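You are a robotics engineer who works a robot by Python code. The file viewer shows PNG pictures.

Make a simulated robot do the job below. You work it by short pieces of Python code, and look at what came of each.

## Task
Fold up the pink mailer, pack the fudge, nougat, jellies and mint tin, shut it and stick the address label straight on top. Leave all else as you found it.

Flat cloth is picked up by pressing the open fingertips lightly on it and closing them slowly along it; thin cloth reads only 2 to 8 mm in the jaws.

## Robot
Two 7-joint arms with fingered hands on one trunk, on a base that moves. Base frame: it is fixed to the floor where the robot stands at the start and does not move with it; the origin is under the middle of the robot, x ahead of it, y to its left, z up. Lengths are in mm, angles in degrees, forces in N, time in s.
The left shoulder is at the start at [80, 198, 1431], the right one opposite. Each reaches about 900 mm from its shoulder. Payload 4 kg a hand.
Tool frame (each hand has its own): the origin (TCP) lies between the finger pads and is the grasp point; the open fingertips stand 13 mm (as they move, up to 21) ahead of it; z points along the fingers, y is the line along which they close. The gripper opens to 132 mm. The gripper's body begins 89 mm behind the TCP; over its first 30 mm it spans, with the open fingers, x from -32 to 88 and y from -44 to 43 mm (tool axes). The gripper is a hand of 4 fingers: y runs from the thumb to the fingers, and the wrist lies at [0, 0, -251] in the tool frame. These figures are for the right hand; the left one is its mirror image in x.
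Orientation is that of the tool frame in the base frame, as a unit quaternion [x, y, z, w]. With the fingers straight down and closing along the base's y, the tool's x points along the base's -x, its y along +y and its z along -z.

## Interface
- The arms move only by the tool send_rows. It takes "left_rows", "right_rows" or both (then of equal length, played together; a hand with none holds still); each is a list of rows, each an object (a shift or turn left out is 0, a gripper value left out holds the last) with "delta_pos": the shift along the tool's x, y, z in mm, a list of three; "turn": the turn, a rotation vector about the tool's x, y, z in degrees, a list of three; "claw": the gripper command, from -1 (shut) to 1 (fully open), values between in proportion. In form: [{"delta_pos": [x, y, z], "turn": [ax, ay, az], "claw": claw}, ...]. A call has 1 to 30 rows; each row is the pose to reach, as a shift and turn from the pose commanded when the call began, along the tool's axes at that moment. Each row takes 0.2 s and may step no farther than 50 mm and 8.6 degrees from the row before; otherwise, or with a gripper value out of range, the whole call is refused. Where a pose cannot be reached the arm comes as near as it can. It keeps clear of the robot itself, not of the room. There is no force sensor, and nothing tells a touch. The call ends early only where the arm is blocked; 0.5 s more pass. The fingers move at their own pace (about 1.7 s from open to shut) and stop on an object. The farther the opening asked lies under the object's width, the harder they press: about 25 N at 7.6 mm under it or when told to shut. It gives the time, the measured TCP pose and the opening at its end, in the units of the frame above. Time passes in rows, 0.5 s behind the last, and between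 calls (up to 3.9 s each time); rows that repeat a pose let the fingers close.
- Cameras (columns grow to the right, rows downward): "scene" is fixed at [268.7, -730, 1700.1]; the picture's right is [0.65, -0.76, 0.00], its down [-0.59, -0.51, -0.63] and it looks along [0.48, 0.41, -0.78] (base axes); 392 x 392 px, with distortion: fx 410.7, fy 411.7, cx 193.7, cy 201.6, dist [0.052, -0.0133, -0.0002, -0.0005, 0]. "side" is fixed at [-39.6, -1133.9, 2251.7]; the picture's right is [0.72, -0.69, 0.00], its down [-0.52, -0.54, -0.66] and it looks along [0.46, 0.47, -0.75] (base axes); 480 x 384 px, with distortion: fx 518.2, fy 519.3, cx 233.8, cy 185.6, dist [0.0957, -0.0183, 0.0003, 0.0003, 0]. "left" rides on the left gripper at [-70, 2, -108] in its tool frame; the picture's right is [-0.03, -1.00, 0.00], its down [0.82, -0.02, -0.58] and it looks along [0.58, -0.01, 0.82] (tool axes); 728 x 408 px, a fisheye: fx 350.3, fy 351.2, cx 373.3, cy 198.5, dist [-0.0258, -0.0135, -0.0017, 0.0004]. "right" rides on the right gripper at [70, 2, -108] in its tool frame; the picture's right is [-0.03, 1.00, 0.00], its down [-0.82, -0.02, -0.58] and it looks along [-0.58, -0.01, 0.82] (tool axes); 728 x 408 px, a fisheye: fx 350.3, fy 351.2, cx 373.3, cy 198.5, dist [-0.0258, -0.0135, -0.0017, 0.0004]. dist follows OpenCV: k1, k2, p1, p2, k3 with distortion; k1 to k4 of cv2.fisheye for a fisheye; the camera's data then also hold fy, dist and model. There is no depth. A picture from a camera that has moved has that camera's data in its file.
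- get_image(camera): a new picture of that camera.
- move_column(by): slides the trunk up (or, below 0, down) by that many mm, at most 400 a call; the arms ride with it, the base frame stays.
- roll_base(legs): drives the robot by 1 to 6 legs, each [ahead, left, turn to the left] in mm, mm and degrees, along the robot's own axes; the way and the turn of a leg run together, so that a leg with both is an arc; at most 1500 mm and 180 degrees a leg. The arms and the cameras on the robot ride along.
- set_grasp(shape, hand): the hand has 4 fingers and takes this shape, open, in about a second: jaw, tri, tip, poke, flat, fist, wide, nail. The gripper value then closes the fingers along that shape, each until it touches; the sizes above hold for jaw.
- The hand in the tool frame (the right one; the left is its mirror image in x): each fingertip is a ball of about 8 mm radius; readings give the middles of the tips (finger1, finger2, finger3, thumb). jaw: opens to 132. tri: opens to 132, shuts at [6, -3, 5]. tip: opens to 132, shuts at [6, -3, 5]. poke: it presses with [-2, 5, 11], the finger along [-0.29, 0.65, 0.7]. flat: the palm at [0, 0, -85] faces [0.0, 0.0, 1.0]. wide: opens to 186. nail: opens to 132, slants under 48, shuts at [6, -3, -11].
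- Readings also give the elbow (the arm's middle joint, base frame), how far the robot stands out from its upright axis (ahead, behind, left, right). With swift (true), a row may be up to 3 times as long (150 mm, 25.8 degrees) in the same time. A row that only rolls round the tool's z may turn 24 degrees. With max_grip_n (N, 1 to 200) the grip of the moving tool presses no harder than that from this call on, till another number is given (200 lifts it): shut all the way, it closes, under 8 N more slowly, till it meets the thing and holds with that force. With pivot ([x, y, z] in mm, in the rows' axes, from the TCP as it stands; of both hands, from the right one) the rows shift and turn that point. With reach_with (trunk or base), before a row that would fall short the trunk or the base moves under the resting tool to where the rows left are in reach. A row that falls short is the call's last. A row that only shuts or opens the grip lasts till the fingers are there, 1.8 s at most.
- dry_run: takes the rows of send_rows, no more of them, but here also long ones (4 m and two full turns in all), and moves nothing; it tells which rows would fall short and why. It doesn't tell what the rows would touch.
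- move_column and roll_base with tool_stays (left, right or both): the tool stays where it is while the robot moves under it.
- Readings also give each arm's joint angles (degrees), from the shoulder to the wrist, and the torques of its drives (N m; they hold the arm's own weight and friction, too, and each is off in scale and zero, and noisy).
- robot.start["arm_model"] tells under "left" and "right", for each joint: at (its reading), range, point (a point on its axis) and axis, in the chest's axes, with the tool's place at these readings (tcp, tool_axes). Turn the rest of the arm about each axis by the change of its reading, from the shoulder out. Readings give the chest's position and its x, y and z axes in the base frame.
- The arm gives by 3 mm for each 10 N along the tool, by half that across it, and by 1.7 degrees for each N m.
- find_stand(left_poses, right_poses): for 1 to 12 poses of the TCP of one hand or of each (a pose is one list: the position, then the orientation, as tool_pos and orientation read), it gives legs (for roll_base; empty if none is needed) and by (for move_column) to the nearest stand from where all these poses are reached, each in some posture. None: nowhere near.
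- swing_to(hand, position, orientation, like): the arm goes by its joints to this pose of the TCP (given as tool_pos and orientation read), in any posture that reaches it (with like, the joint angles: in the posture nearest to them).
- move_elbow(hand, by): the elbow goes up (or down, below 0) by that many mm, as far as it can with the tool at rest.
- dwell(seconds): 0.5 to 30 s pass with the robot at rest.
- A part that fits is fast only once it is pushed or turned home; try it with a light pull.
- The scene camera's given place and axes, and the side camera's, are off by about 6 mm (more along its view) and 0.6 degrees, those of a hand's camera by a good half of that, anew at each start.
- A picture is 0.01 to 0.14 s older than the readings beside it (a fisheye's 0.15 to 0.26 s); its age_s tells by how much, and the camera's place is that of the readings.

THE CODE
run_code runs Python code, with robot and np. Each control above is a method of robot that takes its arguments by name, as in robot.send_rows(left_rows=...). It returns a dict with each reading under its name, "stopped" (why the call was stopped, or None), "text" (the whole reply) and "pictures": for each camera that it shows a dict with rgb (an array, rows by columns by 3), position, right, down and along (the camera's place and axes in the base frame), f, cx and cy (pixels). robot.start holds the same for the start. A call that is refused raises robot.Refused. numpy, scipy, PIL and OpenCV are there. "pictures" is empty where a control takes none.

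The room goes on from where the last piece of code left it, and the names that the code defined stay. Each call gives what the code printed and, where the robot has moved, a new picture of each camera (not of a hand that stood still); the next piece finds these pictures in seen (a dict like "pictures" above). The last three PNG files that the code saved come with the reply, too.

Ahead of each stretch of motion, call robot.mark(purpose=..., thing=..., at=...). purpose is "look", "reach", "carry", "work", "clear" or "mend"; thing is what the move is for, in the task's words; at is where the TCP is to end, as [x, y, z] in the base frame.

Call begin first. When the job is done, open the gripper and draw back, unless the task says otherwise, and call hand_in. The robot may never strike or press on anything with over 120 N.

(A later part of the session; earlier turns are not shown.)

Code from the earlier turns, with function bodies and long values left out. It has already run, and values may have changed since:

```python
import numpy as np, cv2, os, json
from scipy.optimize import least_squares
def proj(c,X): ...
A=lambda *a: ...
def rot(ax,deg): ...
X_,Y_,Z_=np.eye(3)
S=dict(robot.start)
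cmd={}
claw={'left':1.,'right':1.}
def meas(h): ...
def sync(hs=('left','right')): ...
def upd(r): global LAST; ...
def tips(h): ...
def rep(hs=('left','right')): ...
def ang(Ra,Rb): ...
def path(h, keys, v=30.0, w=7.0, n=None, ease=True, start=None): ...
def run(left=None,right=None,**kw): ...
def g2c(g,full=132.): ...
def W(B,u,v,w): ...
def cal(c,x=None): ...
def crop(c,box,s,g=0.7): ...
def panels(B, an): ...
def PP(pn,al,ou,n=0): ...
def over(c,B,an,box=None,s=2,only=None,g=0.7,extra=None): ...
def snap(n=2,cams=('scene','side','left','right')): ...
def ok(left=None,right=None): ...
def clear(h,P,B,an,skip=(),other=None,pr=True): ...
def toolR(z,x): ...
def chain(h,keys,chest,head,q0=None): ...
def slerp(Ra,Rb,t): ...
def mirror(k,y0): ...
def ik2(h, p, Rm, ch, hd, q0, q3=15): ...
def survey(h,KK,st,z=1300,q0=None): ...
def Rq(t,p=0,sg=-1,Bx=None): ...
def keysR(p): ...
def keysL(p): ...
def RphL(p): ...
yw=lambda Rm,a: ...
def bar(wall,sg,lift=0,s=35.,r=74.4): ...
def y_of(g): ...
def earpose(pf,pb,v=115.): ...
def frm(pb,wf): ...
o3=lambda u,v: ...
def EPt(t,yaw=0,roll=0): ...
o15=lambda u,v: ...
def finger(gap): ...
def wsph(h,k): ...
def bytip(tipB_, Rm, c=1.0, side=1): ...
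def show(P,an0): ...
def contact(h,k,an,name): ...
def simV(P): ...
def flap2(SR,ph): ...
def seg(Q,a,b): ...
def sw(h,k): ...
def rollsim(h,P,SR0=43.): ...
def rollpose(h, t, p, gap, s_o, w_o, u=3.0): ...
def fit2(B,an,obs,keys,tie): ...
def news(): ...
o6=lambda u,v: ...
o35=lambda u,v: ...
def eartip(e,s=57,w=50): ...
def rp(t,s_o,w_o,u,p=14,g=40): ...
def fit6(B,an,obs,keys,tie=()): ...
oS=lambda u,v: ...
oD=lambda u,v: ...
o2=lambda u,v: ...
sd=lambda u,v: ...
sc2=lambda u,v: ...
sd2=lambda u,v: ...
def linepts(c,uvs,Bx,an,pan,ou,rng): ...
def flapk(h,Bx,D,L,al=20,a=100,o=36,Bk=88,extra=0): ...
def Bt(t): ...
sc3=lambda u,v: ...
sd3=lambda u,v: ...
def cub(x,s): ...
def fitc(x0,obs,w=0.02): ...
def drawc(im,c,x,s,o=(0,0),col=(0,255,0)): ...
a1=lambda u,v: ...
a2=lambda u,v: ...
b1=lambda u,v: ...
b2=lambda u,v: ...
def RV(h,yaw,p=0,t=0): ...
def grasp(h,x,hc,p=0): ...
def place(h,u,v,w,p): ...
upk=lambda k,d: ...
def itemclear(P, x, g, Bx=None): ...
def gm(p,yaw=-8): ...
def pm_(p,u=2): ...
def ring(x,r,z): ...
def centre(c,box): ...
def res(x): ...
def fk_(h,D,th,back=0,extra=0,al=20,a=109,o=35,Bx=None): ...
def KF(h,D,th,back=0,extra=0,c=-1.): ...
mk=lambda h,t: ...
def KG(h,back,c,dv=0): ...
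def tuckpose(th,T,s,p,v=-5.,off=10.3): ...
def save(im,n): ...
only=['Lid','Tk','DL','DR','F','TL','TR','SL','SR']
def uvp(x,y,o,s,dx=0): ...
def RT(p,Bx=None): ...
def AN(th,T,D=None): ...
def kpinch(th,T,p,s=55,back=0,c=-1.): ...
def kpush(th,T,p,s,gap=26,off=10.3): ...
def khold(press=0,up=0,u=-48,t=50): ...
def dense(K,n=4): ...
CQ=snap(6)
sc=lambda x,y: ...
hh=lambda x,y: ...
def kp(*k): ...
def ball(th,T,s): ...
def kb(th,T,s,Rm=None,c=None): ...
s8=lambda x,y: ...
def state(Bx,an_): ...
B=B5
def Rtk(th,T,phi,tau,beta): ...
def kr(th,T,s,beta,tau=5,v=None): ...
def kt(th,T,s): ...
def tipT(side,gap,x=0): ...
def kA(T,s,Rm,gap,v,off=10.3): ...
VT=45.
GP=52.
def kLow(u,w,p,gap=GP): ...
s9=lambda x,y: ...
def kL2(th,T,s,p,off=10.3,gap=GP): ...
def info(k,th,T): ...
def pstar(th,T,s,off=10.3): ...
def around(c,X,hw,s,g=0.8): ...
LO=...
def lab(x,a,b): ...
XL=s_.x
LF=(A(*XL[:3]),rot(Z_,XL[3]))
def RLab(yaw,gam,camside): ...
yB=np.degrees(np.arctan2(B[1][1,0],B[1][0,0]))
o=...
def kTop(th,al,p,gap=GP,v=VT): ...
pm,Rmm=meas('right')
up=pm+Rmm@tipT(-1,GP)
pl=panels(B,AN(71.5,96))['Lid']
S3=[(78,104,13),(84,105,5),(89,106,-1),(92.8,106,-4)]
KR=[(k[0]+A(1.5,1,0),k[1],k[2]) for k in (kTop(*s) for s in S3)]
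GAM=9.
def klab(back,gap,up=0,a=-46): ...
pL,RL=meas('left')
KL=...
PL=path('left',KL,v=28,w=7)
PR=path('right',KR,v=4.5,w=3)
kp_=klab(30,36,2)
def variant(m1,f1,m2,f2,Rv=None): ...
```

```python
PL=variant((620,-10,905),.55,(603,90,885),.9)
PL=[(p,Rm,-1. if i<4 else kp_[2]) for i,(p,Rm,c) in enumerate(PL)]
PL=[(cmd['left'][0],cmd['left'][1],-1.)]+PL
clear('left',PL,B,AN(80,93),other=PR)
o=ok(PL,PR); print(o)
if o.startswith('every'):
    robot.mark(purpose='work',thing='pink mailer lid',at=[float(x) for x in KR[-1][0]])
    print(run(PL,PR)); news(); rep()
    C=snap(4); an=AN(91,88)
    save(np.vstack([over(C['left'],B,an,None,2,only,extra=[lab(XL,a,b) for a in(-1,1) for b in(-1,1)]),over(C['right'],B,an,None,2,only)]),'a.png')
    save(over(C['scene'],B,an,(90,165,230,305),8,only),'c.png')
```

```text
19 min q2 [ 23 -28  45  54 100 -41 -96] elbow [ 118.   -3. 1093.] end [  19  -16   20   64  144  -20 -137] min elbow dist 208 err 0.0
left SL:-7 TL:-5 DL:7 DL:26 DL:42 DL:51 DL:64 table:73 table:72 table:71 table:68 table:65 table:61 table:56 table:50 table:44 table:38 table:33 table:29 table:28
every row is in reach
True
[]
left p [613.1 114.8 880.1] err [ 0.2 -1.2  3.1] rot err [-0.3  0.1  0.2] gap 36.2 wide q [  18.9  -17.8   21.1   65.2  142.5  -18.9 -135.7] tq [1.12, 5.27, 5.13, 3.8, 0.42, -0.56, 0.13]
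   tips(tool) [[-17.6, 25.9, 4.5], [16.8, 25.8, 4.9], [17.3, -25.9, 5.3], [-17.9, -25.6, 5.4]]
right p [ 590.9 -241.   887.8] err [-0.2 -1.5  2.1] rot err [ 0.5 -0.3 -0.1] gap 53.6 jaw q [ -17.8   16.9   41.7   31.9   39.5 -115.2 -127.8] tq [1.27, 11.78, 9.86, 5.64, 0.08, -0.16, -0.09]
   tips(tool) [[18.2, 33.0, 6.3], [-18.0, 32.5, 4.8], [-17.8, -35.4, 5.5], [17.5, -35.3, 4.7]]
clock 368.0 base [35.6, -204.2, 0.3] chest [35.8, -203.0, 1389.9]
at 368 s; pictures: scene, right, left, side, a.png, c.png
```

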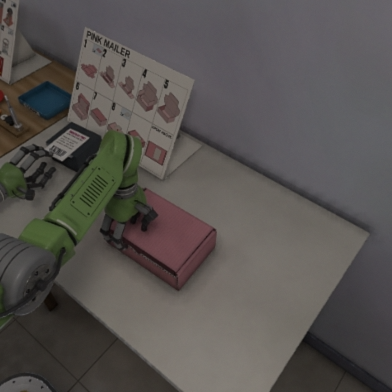

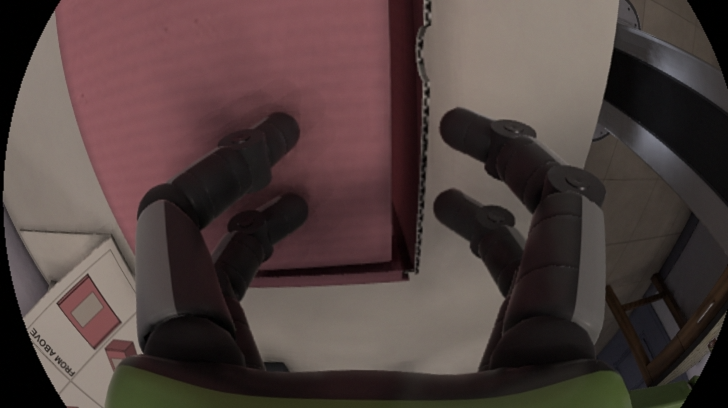

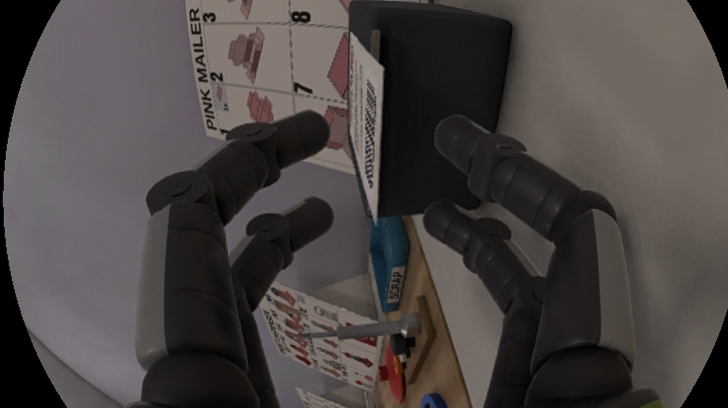

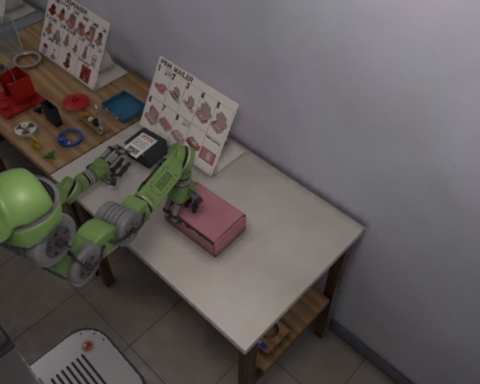

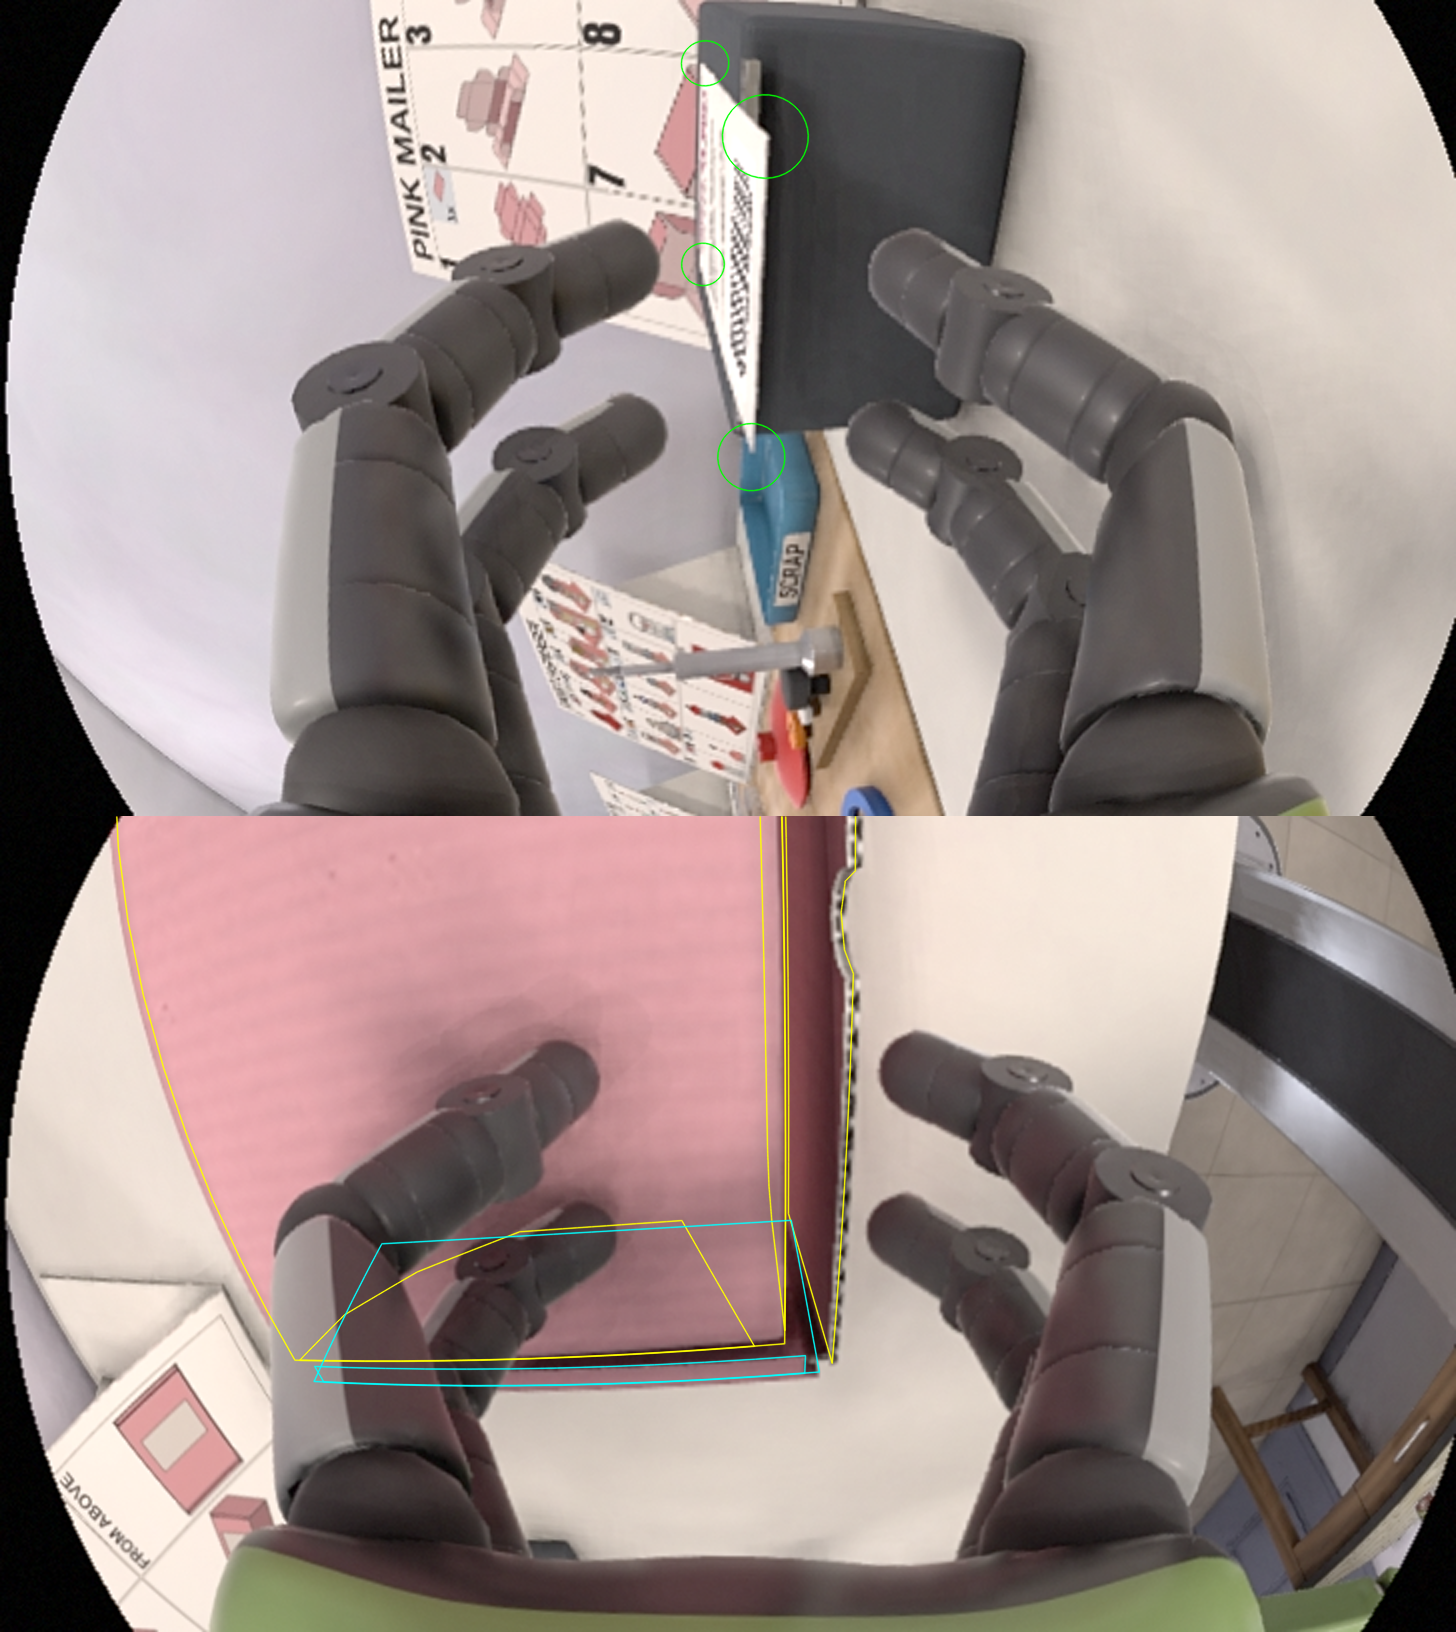

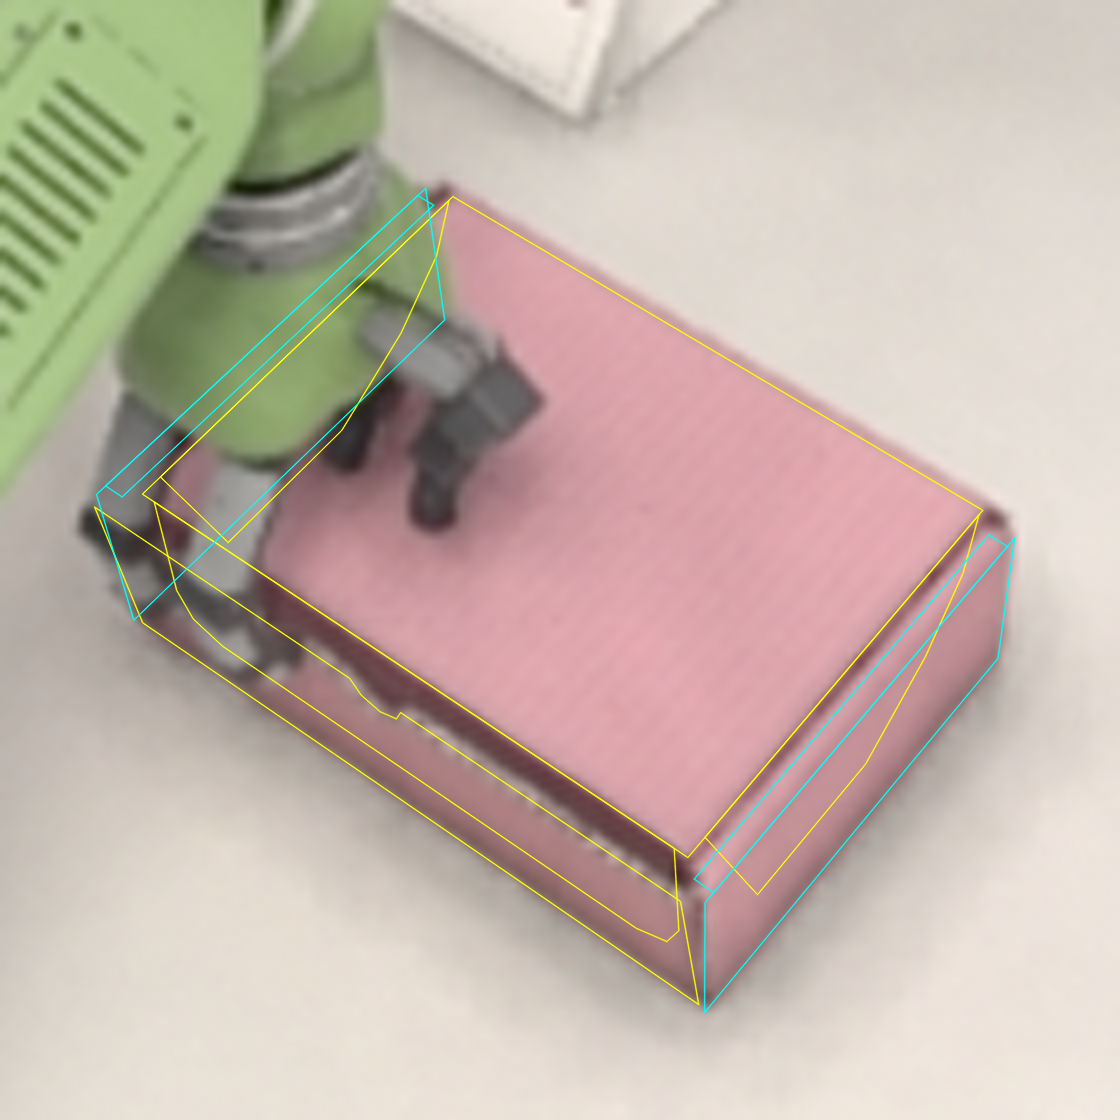

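```python
C0=C
LO2=[o for o in LO if o[0] is not CQ['left']]+[(C['left'],hh(768,135),-1,-1),(C['left'],hh(753,452),-1,1),(C['left'],hh(703,63),1,-1),(C['left'],hh(701,263),1,1)]
s_=least_squares(lambda x:np.concatenate([proj(cal(c),lab(x,a,b))-uv for c,uv,a,b in LO2]),XL,loss='soft_l1'); XL=s_.x; LF=(A(*XL[:3]),rot(Z_,XL[3]))
print(np.round(XL,1),np.round(np.linalg.norm(s_.fun.reshape(-1,2),axis=1),1))
sync(['left'])
kg=klab(0,36,0,a=-XL[4]/2+10.5)
PL=path('left',[kg],v=9); PL=[(p,Rm,claw['left']) for p,Rm,c in PL]
pR,RR=cmd['right']; kw=(W(B,-20,45,150),RT(18),-1.)
PR=path('right',[(pR+A(0,0,14),RR,claw['right']),kw],v=16,w=6)
PR=[(p,Rm,claw['right'] if i<3 else -1.) for i,(p,Rm,c) in enumerate(PR)]
o=ok(PL,PR); print(len(PL),len(PR),o)
if o.startswith('every'):
    robot.mark(purpose='reach',thing='address label',at=[float(x) for x in kg[0]])
    print(run(PL,PR,max_grip_n=20)); news(); rep()
    C=snap(3); an=AN(91,88)
    save(np.vstack([over(C['left'],B,an,None,2,only,extra=[lab(XL,a,b) for a in(-1,1) for b in(-1,1)]),over(C['right'],B,an,None,2,only)]),'a.png')
    print('tips in label frame',np.round((tips('left')-LF[0])@LF[1],1).tolist())
```

```text
[693.5 126.9 873.8   8.  113.8  75.7] [1.1 0.3 1.2 0.7 0.6 1.6 0.8 1.9 1.5 0.9 0.5 1.3 1.1 0.9 1.3 1.2 1.2]
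5 6 every row is in reach
True
[]
left p [642.9 120.  872.8] err [ 0.2  0.2 -1.8] rot err [ 0.1 -0.4  0.1] gap 36.2 wide q [  18.1   -9.6   16.2   61.   148.   -19.5 -141. ] tq [0.78, 6.89, 5.33, 3.97, 0.41, -0.68, 0.15]
   tips(tool) [[-17.6, 25.9, 4.5], [16.8, 25.8, 4.9], [17.3, -25.9, 5.3], [-17.9, -25.6, 5.4]]
right p [ 628.1 -239.2  951.1] err [-1.5 -1.6 -0.7] rot err [ 0.   0.1 -0.1] gap 10.3 jaw q [ -19.6    0.6   52.1   52.3   28.9 -106.  -131.3] tq [0.72, 12.91, 11.77, 7.08, 0.09, 0.29, -0.12]
   tips(tool) [[18.7, 14.6, 4.6], [-18.5, 10.0, 5.7], [-18.9, -10.7, 5.1], [17.9, -14.2, 5.0]]
clock 370.4 base [35.5, -204.2, 0.3] chest [36.3, -203.0, 1389.8]
tips in label frame [[-42.7, -17.4, 23.9], [-42.4, 17.0, 23.8], [-49.8, 17.5, -27.4], [-49.6, -17.7, -27.2]]
at 371 s; pictures: scene, right, left, side, a.png
```

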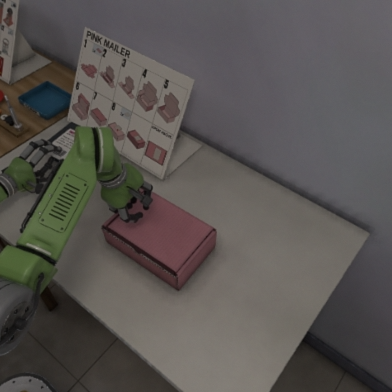

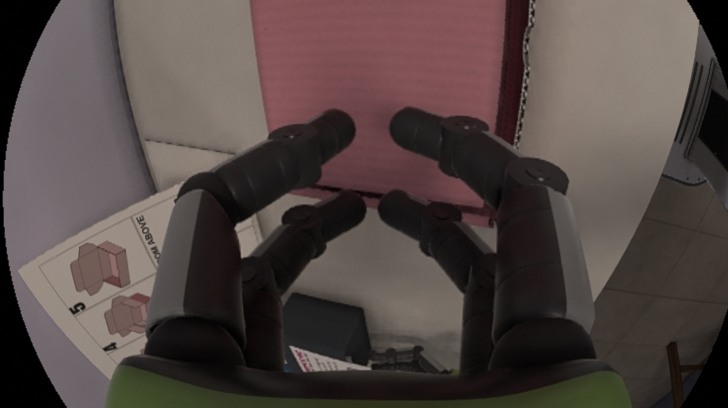

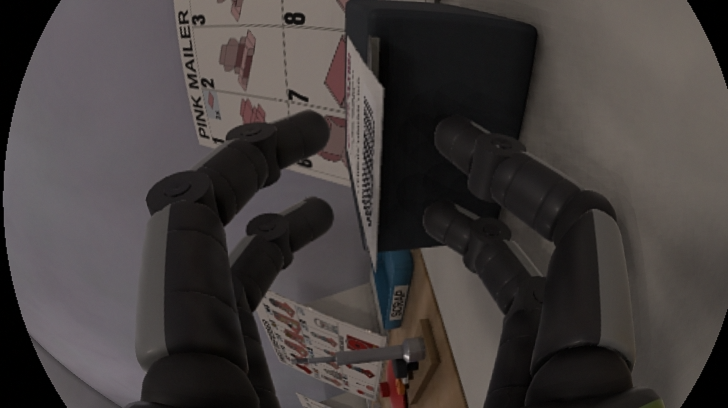

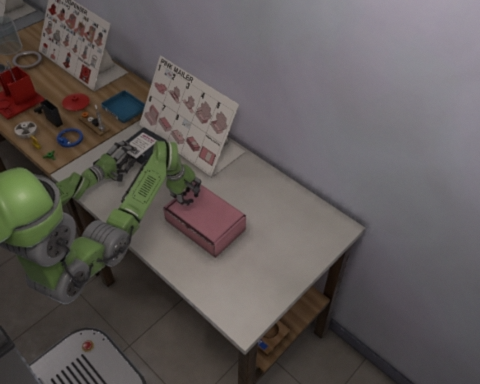

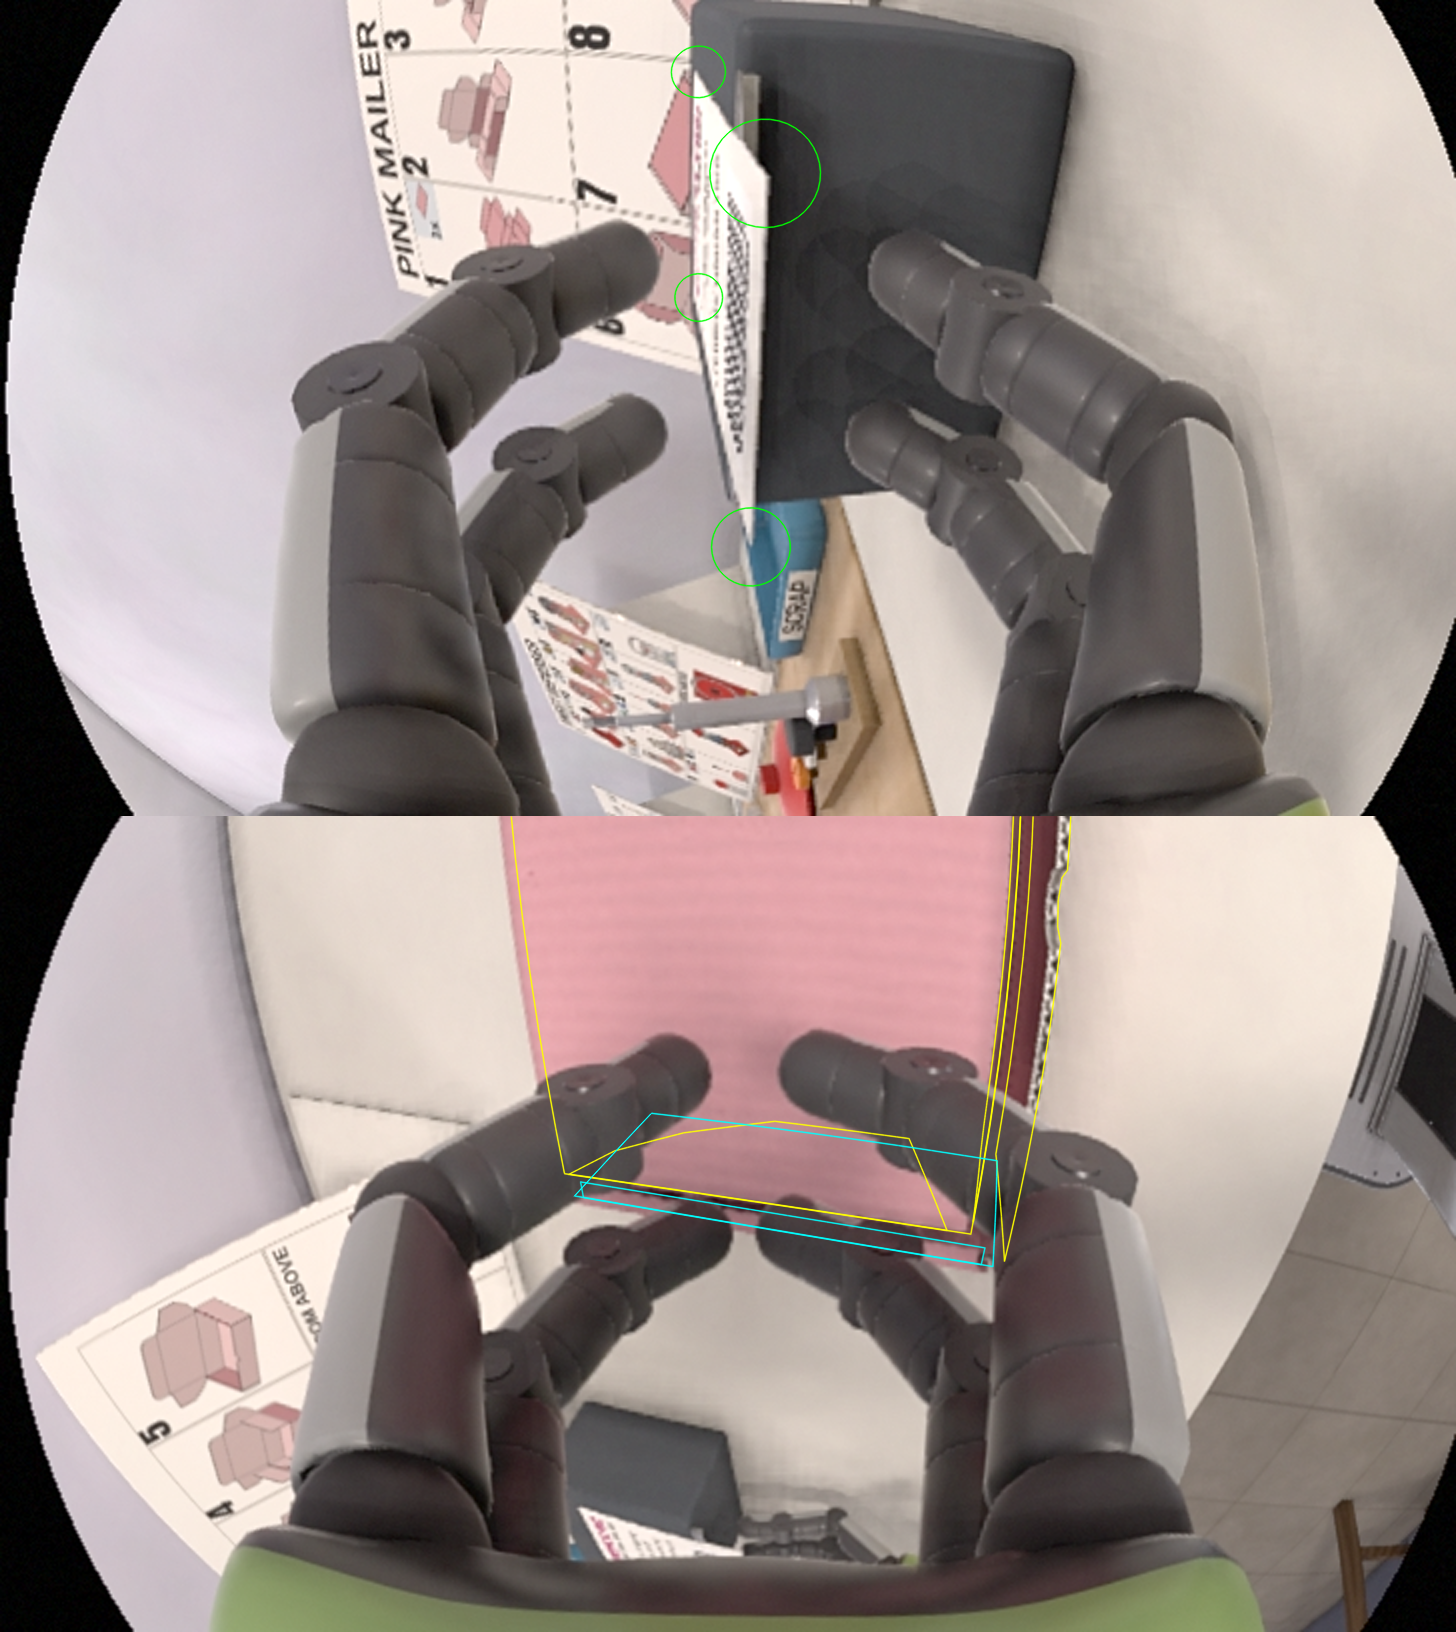

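```python
pL,RL=cmd['left']; k=(pL+A(0,0,1.5),RL,-1.)
robot.mark(purpose='reach',thing='address label',at=[float(x) for x in k[0]])
print(run([k,k,k],None,max_grip_n=20)); news(); rep()
C=snap(3,('left','scene'))
save(over(C['left'],B,an,None,2,['F'],extra=[lab(XL,a,b) for a in(-1,1) for b in(-1,1)]),'a.png')
print('tips in label frame',np.round((tips('left')-LF[0])@LF[1],1).tolist())
```

```text
True
[]
left p [645.5 120.7 874.9] err [ 2.8  0.9 -1.2] rot err [ 0.1 -0.4  0.1] gap 10.1 wide q [  18.1   -9.6   16.4   61.   147.6  -19.3 -140.6] tq [1.06, 6.77, 5.76, 4.09, 0.42, -0.66, 0.13]
   tips(tool) [[-18.1, 12.9, 5.3], [18.1, 12.1, 6.1], [17.5, -13.4, 4.9], [-17.7, -14.1, 4.8]]
right p [ 628.1 -239.2  951. ] err [-1.5 -1.6 -0.8] rot err [ 0.1  0.1 -0.2] gap 0.1 jaw q [ -19.6    0.6   52.1   52.3   28.9 -106.  -131.3] tq [0.72, 12.4, 11.72, 7.35, 0.07, 0.26, -0.11]
   tips(tool) [[17.4, 6.1, 5.4], [-18.0, 5.0, 4.9], [-18.2, -5.2, 4.7], [17.3, -3.0, 4.8]]
clock 371.7 base [35.5, -204.2, 0.3] chest [37.4, -202.9, 1390.5]
tips in label frame [[-41.2, -17.6, 13.0], [-40.6, 18.6, 12.1], [-45.6, 18.0, -12.9], [-45.8, -17.2, -13.6]]
at 372 s; pictures: scene, left, side, a.png
```

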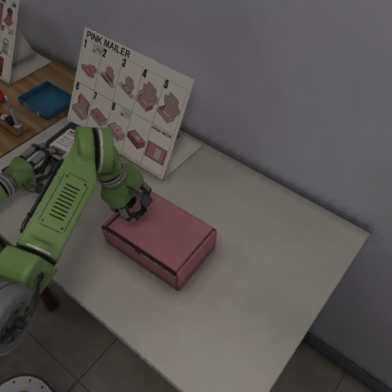

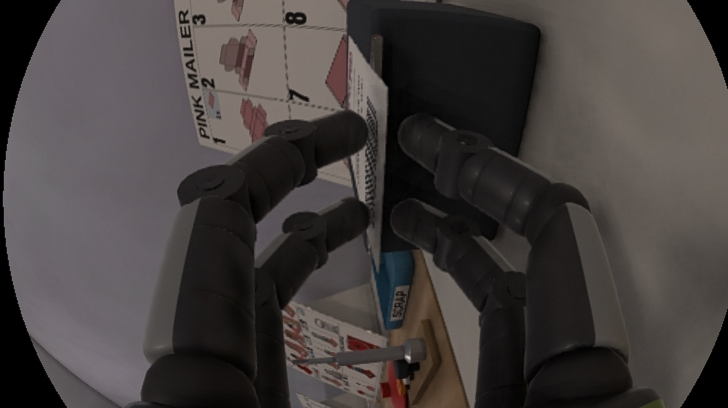

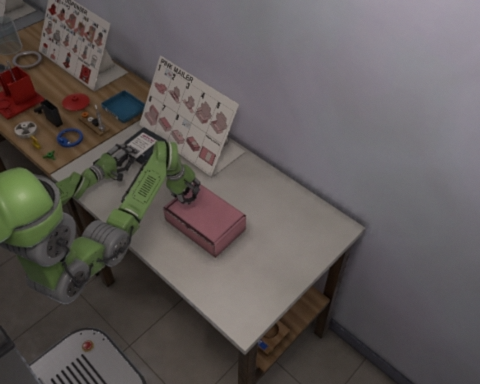

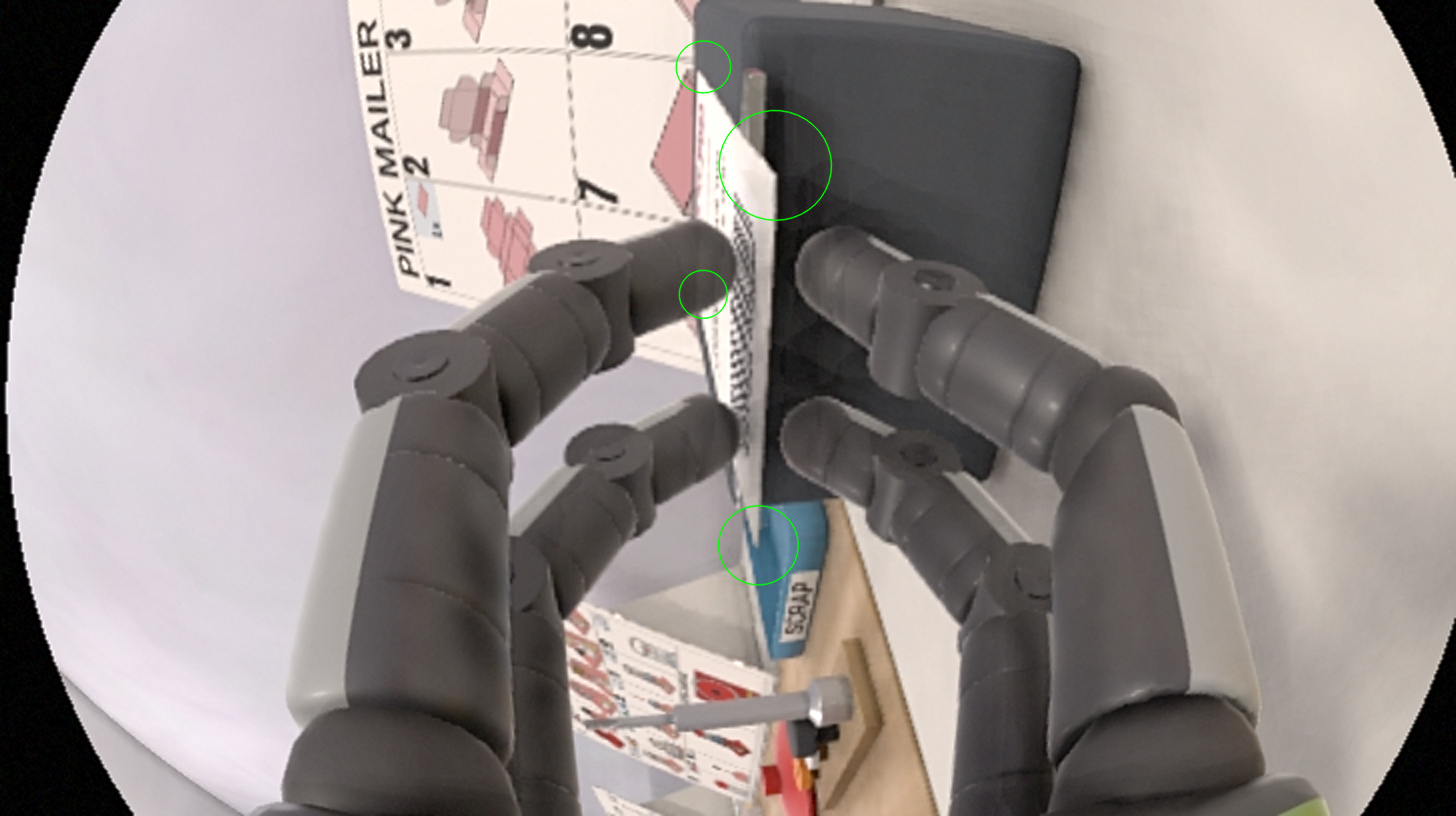

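```python
upd(robot.dwell(seconds=1.0)); news(); rep(('left',))
C=snap(3,('left','scene'))
save(over(C['left'],B,an,None,2,['F'],extra=[lab(XL,a,b) for a in(-1,1) for b in(-1,1)]),'a.png')
print('tips in label frame',np.round((tips('left')-LF[0])@LF[1],1).tolist())
```

```text
[]
left p [646.1 122.3 874.7] err [ 3.4  2.5 -1.4] rot err [-0.1 -0.4 -0.1] gap 0.1 wide q [  18.    -9.5   16.4   61.1  147.9  -19.3 -140.7] tq [0.86, 5.02, 3.88, 2.81, 0.27, -0.29, 0.05]
   tips(tool) [[-17.9, 6.2, 5.0], [18.5, 6.1, 5.4], [18.2, -5.4, 5.5], [-18.4, -4.9, 4.1]]
clock 372.9 base [35.6, -204.2, 0.3] chest [37.4, -203.1, 1390.6]
tips in label frame [[-41.8, -15.9, 6.3], [-41.3, 20.5, 6.1], [-42.9, 20.2, -5.3], [-44.3, -16.4, -4.5]]
at 373 s; pictures: scene, left, side, a.png
```

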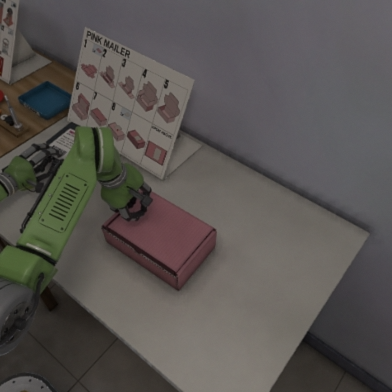

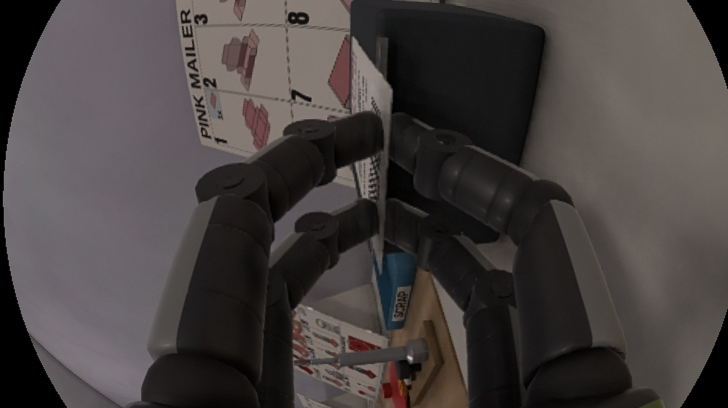

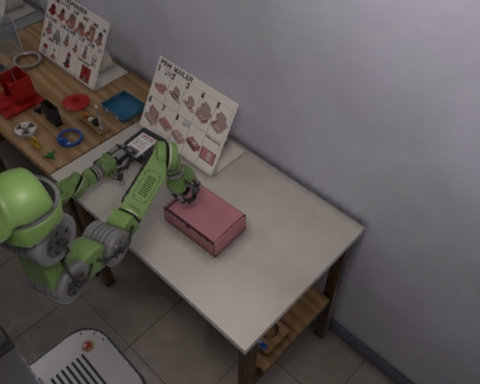

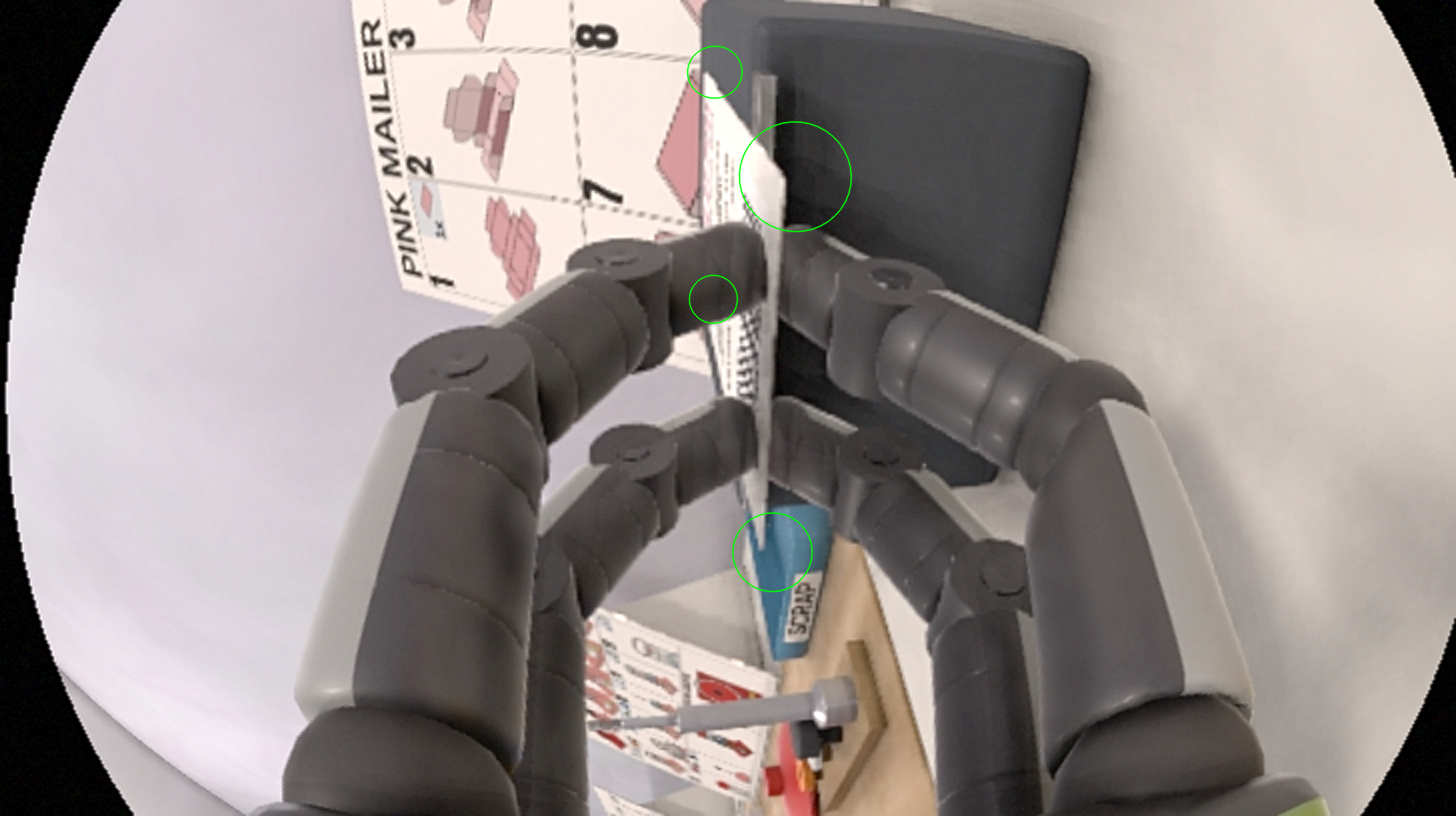

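```python
G0=meas('left'); pL,RL=cmd['left']; k=(pL+LF[1]@A(-13,0,14),RL,-1.)
robot.mark(purpose='carry',thing='address label',at=[float(x) for x in k[0]])
print(run(path('left',[k],v=5),None)); news(); rep(('left',))
C=snap(3,('left','scene','side'))
save(over(C['left'],B,an,None,2,['F'],extra=[lab(XL,a,b) for a in(-1,1) for b in(-1,1)]),'a.png')
save(np.hstack([crop(C['side'],(105,115,175,185),12,0.8),crop(C0['side'],(105,115,175,185),12,0.8)]),'b.png')
```

```text
True
[]
left p [631.4 118.8 889.2] err [ 1.6  0.8 -0.9] rot err [-0.  -0.5 -0. ] gap 0.1 wide q [  18.3  -15.5   21.3   64.5  140.8  -17.3 -134.6] tq [0.77, 5.41, 5.52, 4.36, 0.52, -0.53, 0.09]
   tips(tool) [[-18.0, 5.1, 5.8], [18.5, 6.1, 5.4], [17.8, -3.4, 4.1], [-18.4, -4.9, 4.1]]
clock 374.4 base [35.5, -204.3, 0.3] chest [37.2, -203.0, 1390.5]
at 374 s; pictures: scene, left, side, a.png, b.png
```

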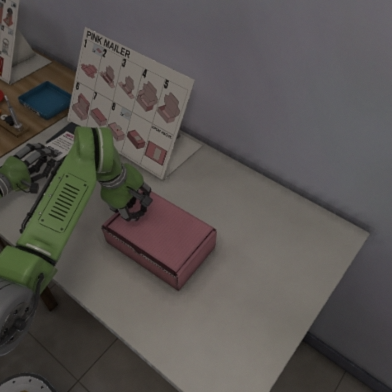

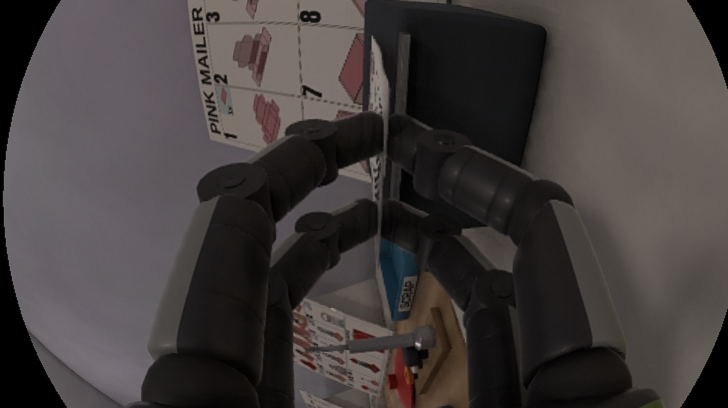

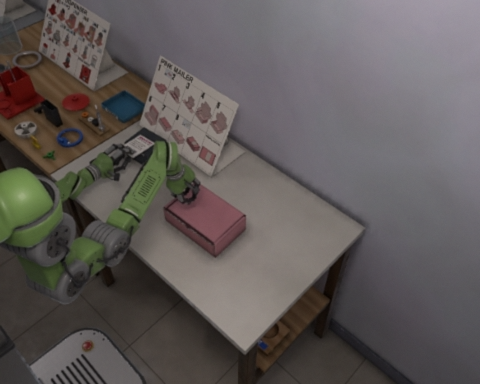

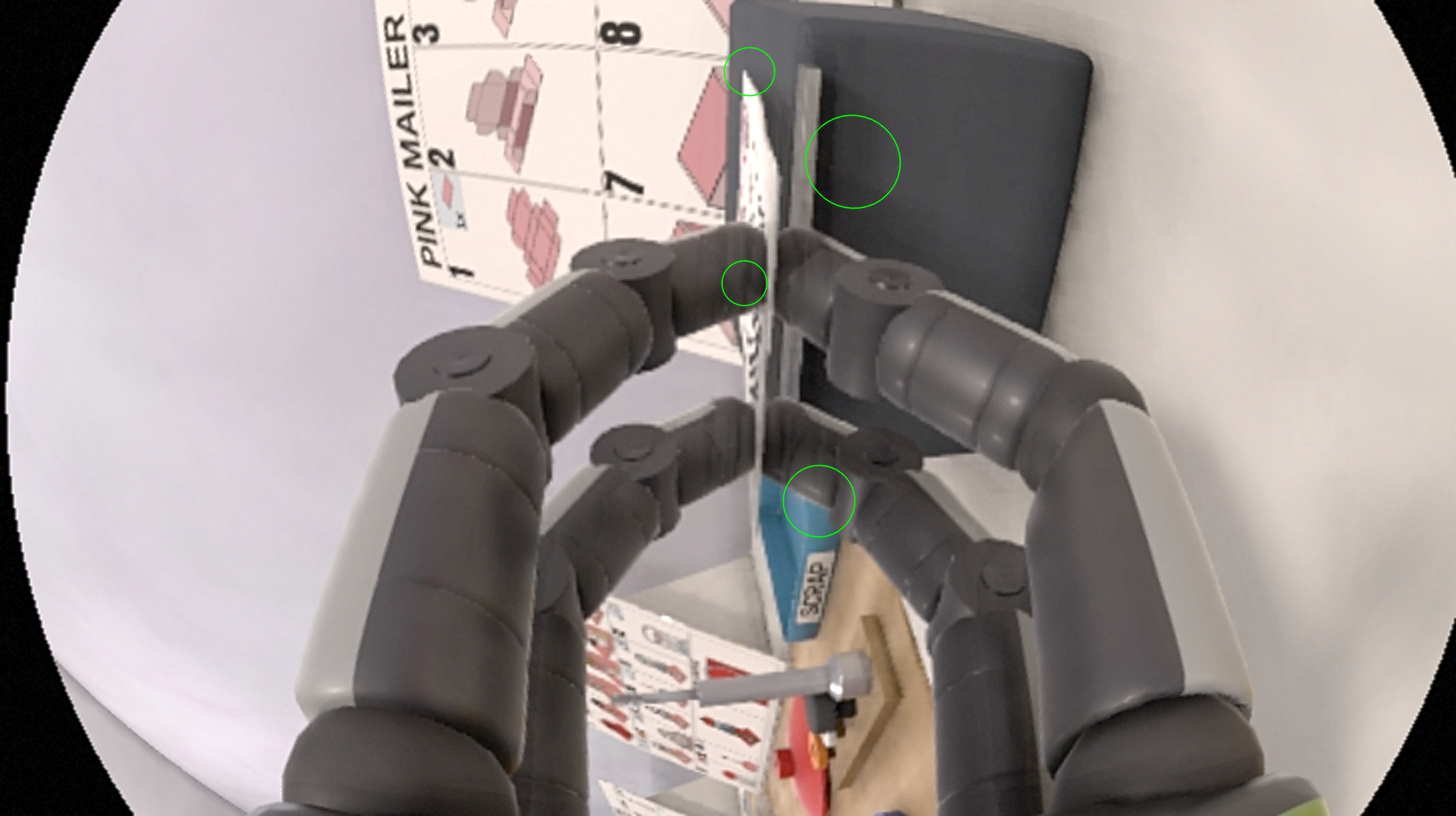

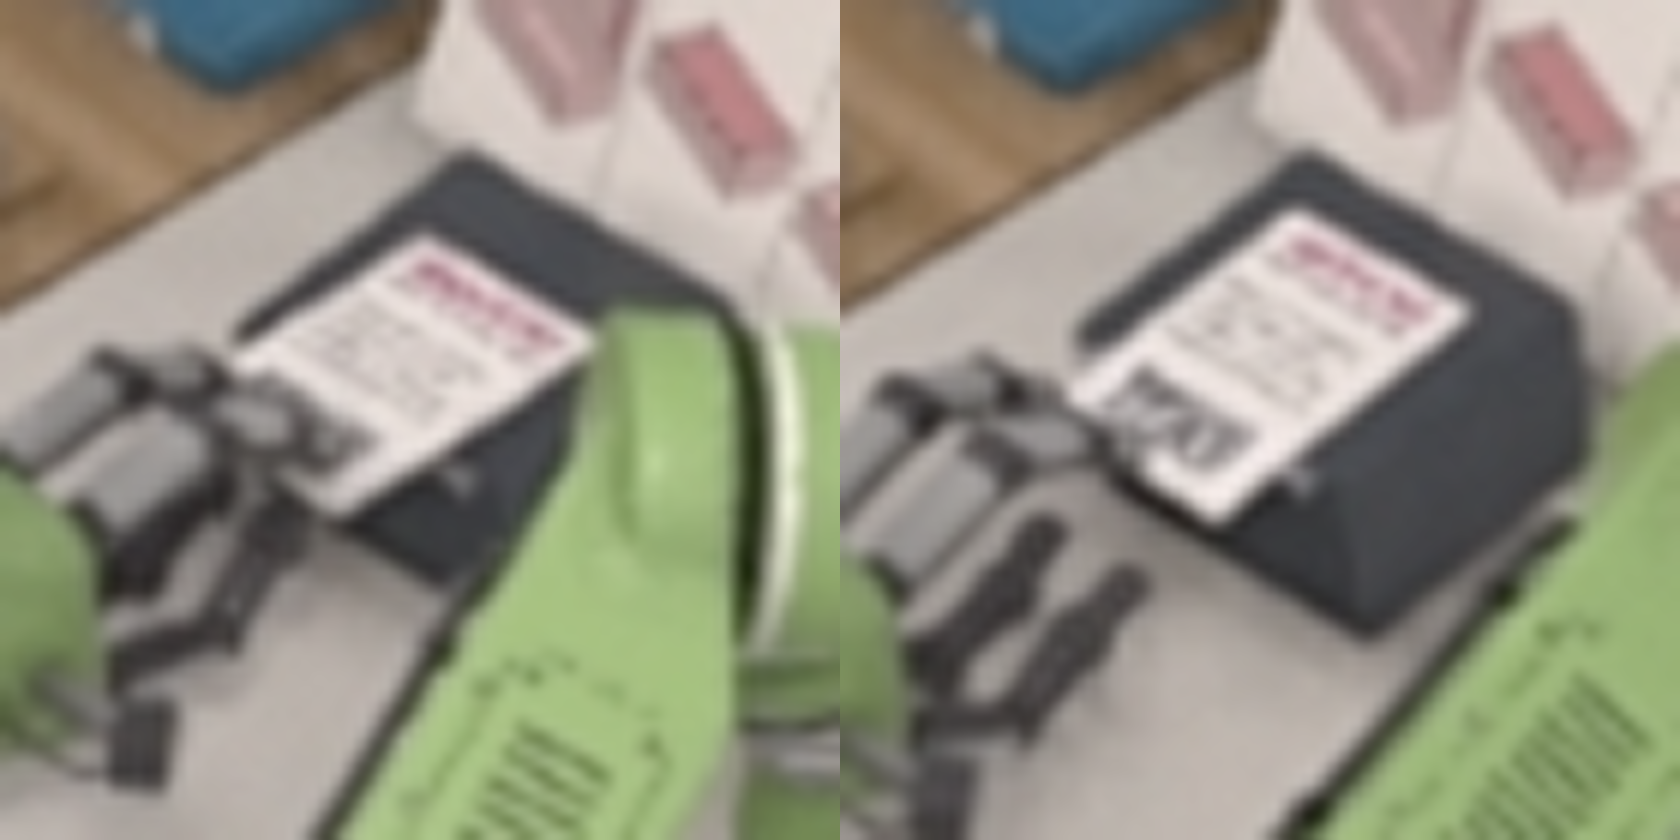

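```python
G2=17.; UC,VC=4.,-21.; WT=73.9
def kplace(up=0,gam=G2,du=0,dv=0,dyaw=0,c=-1.):
    Rm=RLab(yB+dyaw,gam,-1); far=W(B,UC+57+du,VC+dv,WT+up); return (far-105*Rm[:,2],Rm,c)
def kpress(u,v,w,p=18,c=-1.):
    Rm=RT(p); return (W(B,u,v,w)-Rm@A(0,5.5,5),Rm,c)
sh=A(0,125,0)
kh=kplace(28); kr_=kpress(52,VC,WT+28+8+38)
KL=[(A(618,100,928),slerp(cmd['left'][1],kh[1],0.3),-1.),(A(612,-30,945),slerp(cmd['left'][1],kh[1],0.7),-1.),(kh[0]+sh,kh[1],-1.)]
PL=path('left',KL,v=28,w=5); PR=path('right',[(A(690,-215,975),kr_[1],-1.),(kr_[0]+sh,kr_[1],-1.)],v=20,n=len(PL)-3)
print(len(PL),ok(PL,PR))
clear('left',PL,B,AN(91,88),other=PR); clear('right',PR,B,AN(91,88))
# the label against the right hand
o=[]
for i,k in enumerate(PL):
    Q,r_=wsph('right',PR[min(i,len(PR)-1)]); Lp=k[0]+np.array([(x,0,z) for x in(-38,0,38) for z in(-9,30,70,105)])@k[1].T
    o.append(round((np.linalg.norm(Lp[:,None]-Q[None],axis=2)-r_).min()))
print(o)
print([np.round(x[0]).astype(int).tolist() for x in chain('left',[k[:2] for k in PL],None,None)][::2])
print([np.round(x[0]).astype(int).tolist() for x in chain('right',[k[:2] for k in PR],None,None)][::4])
```

```text
14 every row is in reach
left table:61 table:80 table:96 table:103 table:108 table:112 table:114 SL:100 SL:76 hand:53 TL:39 TL:34 F:33 TL:31
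right Lid:65 Lid:71 Lid:77 Lid:81 Lid:84 Lid:85 Lid:84 Lid:80 Lid:73 Lid:68 Lid:65
[293, 285, 269, 244, 212, 176, 140, 102, 63, 33, 27, 30, 34, 37]
[[18, -18, 26, 64, 136, -16, -130], [16, -34, 50, 58, 120, -11, -117], [6, -37, 48, 66, 118, 1, -119], [-8, -35, 42, 74, 110, 16, -115], [-19, -31, 40, 74, 103, 29, -113], [-29, -26, 38, 71, 99, 40, -112], [-36, -21, 37, 67, 96, 46, -111]]
[[-20, 2, 51, 51, 29, -105, -132], [-19, 16, 45, 42, 28, -103, -133], [-22, 29, 35, 34, 23, -96, -133]]
at 374 s; pictures: scene, side
```

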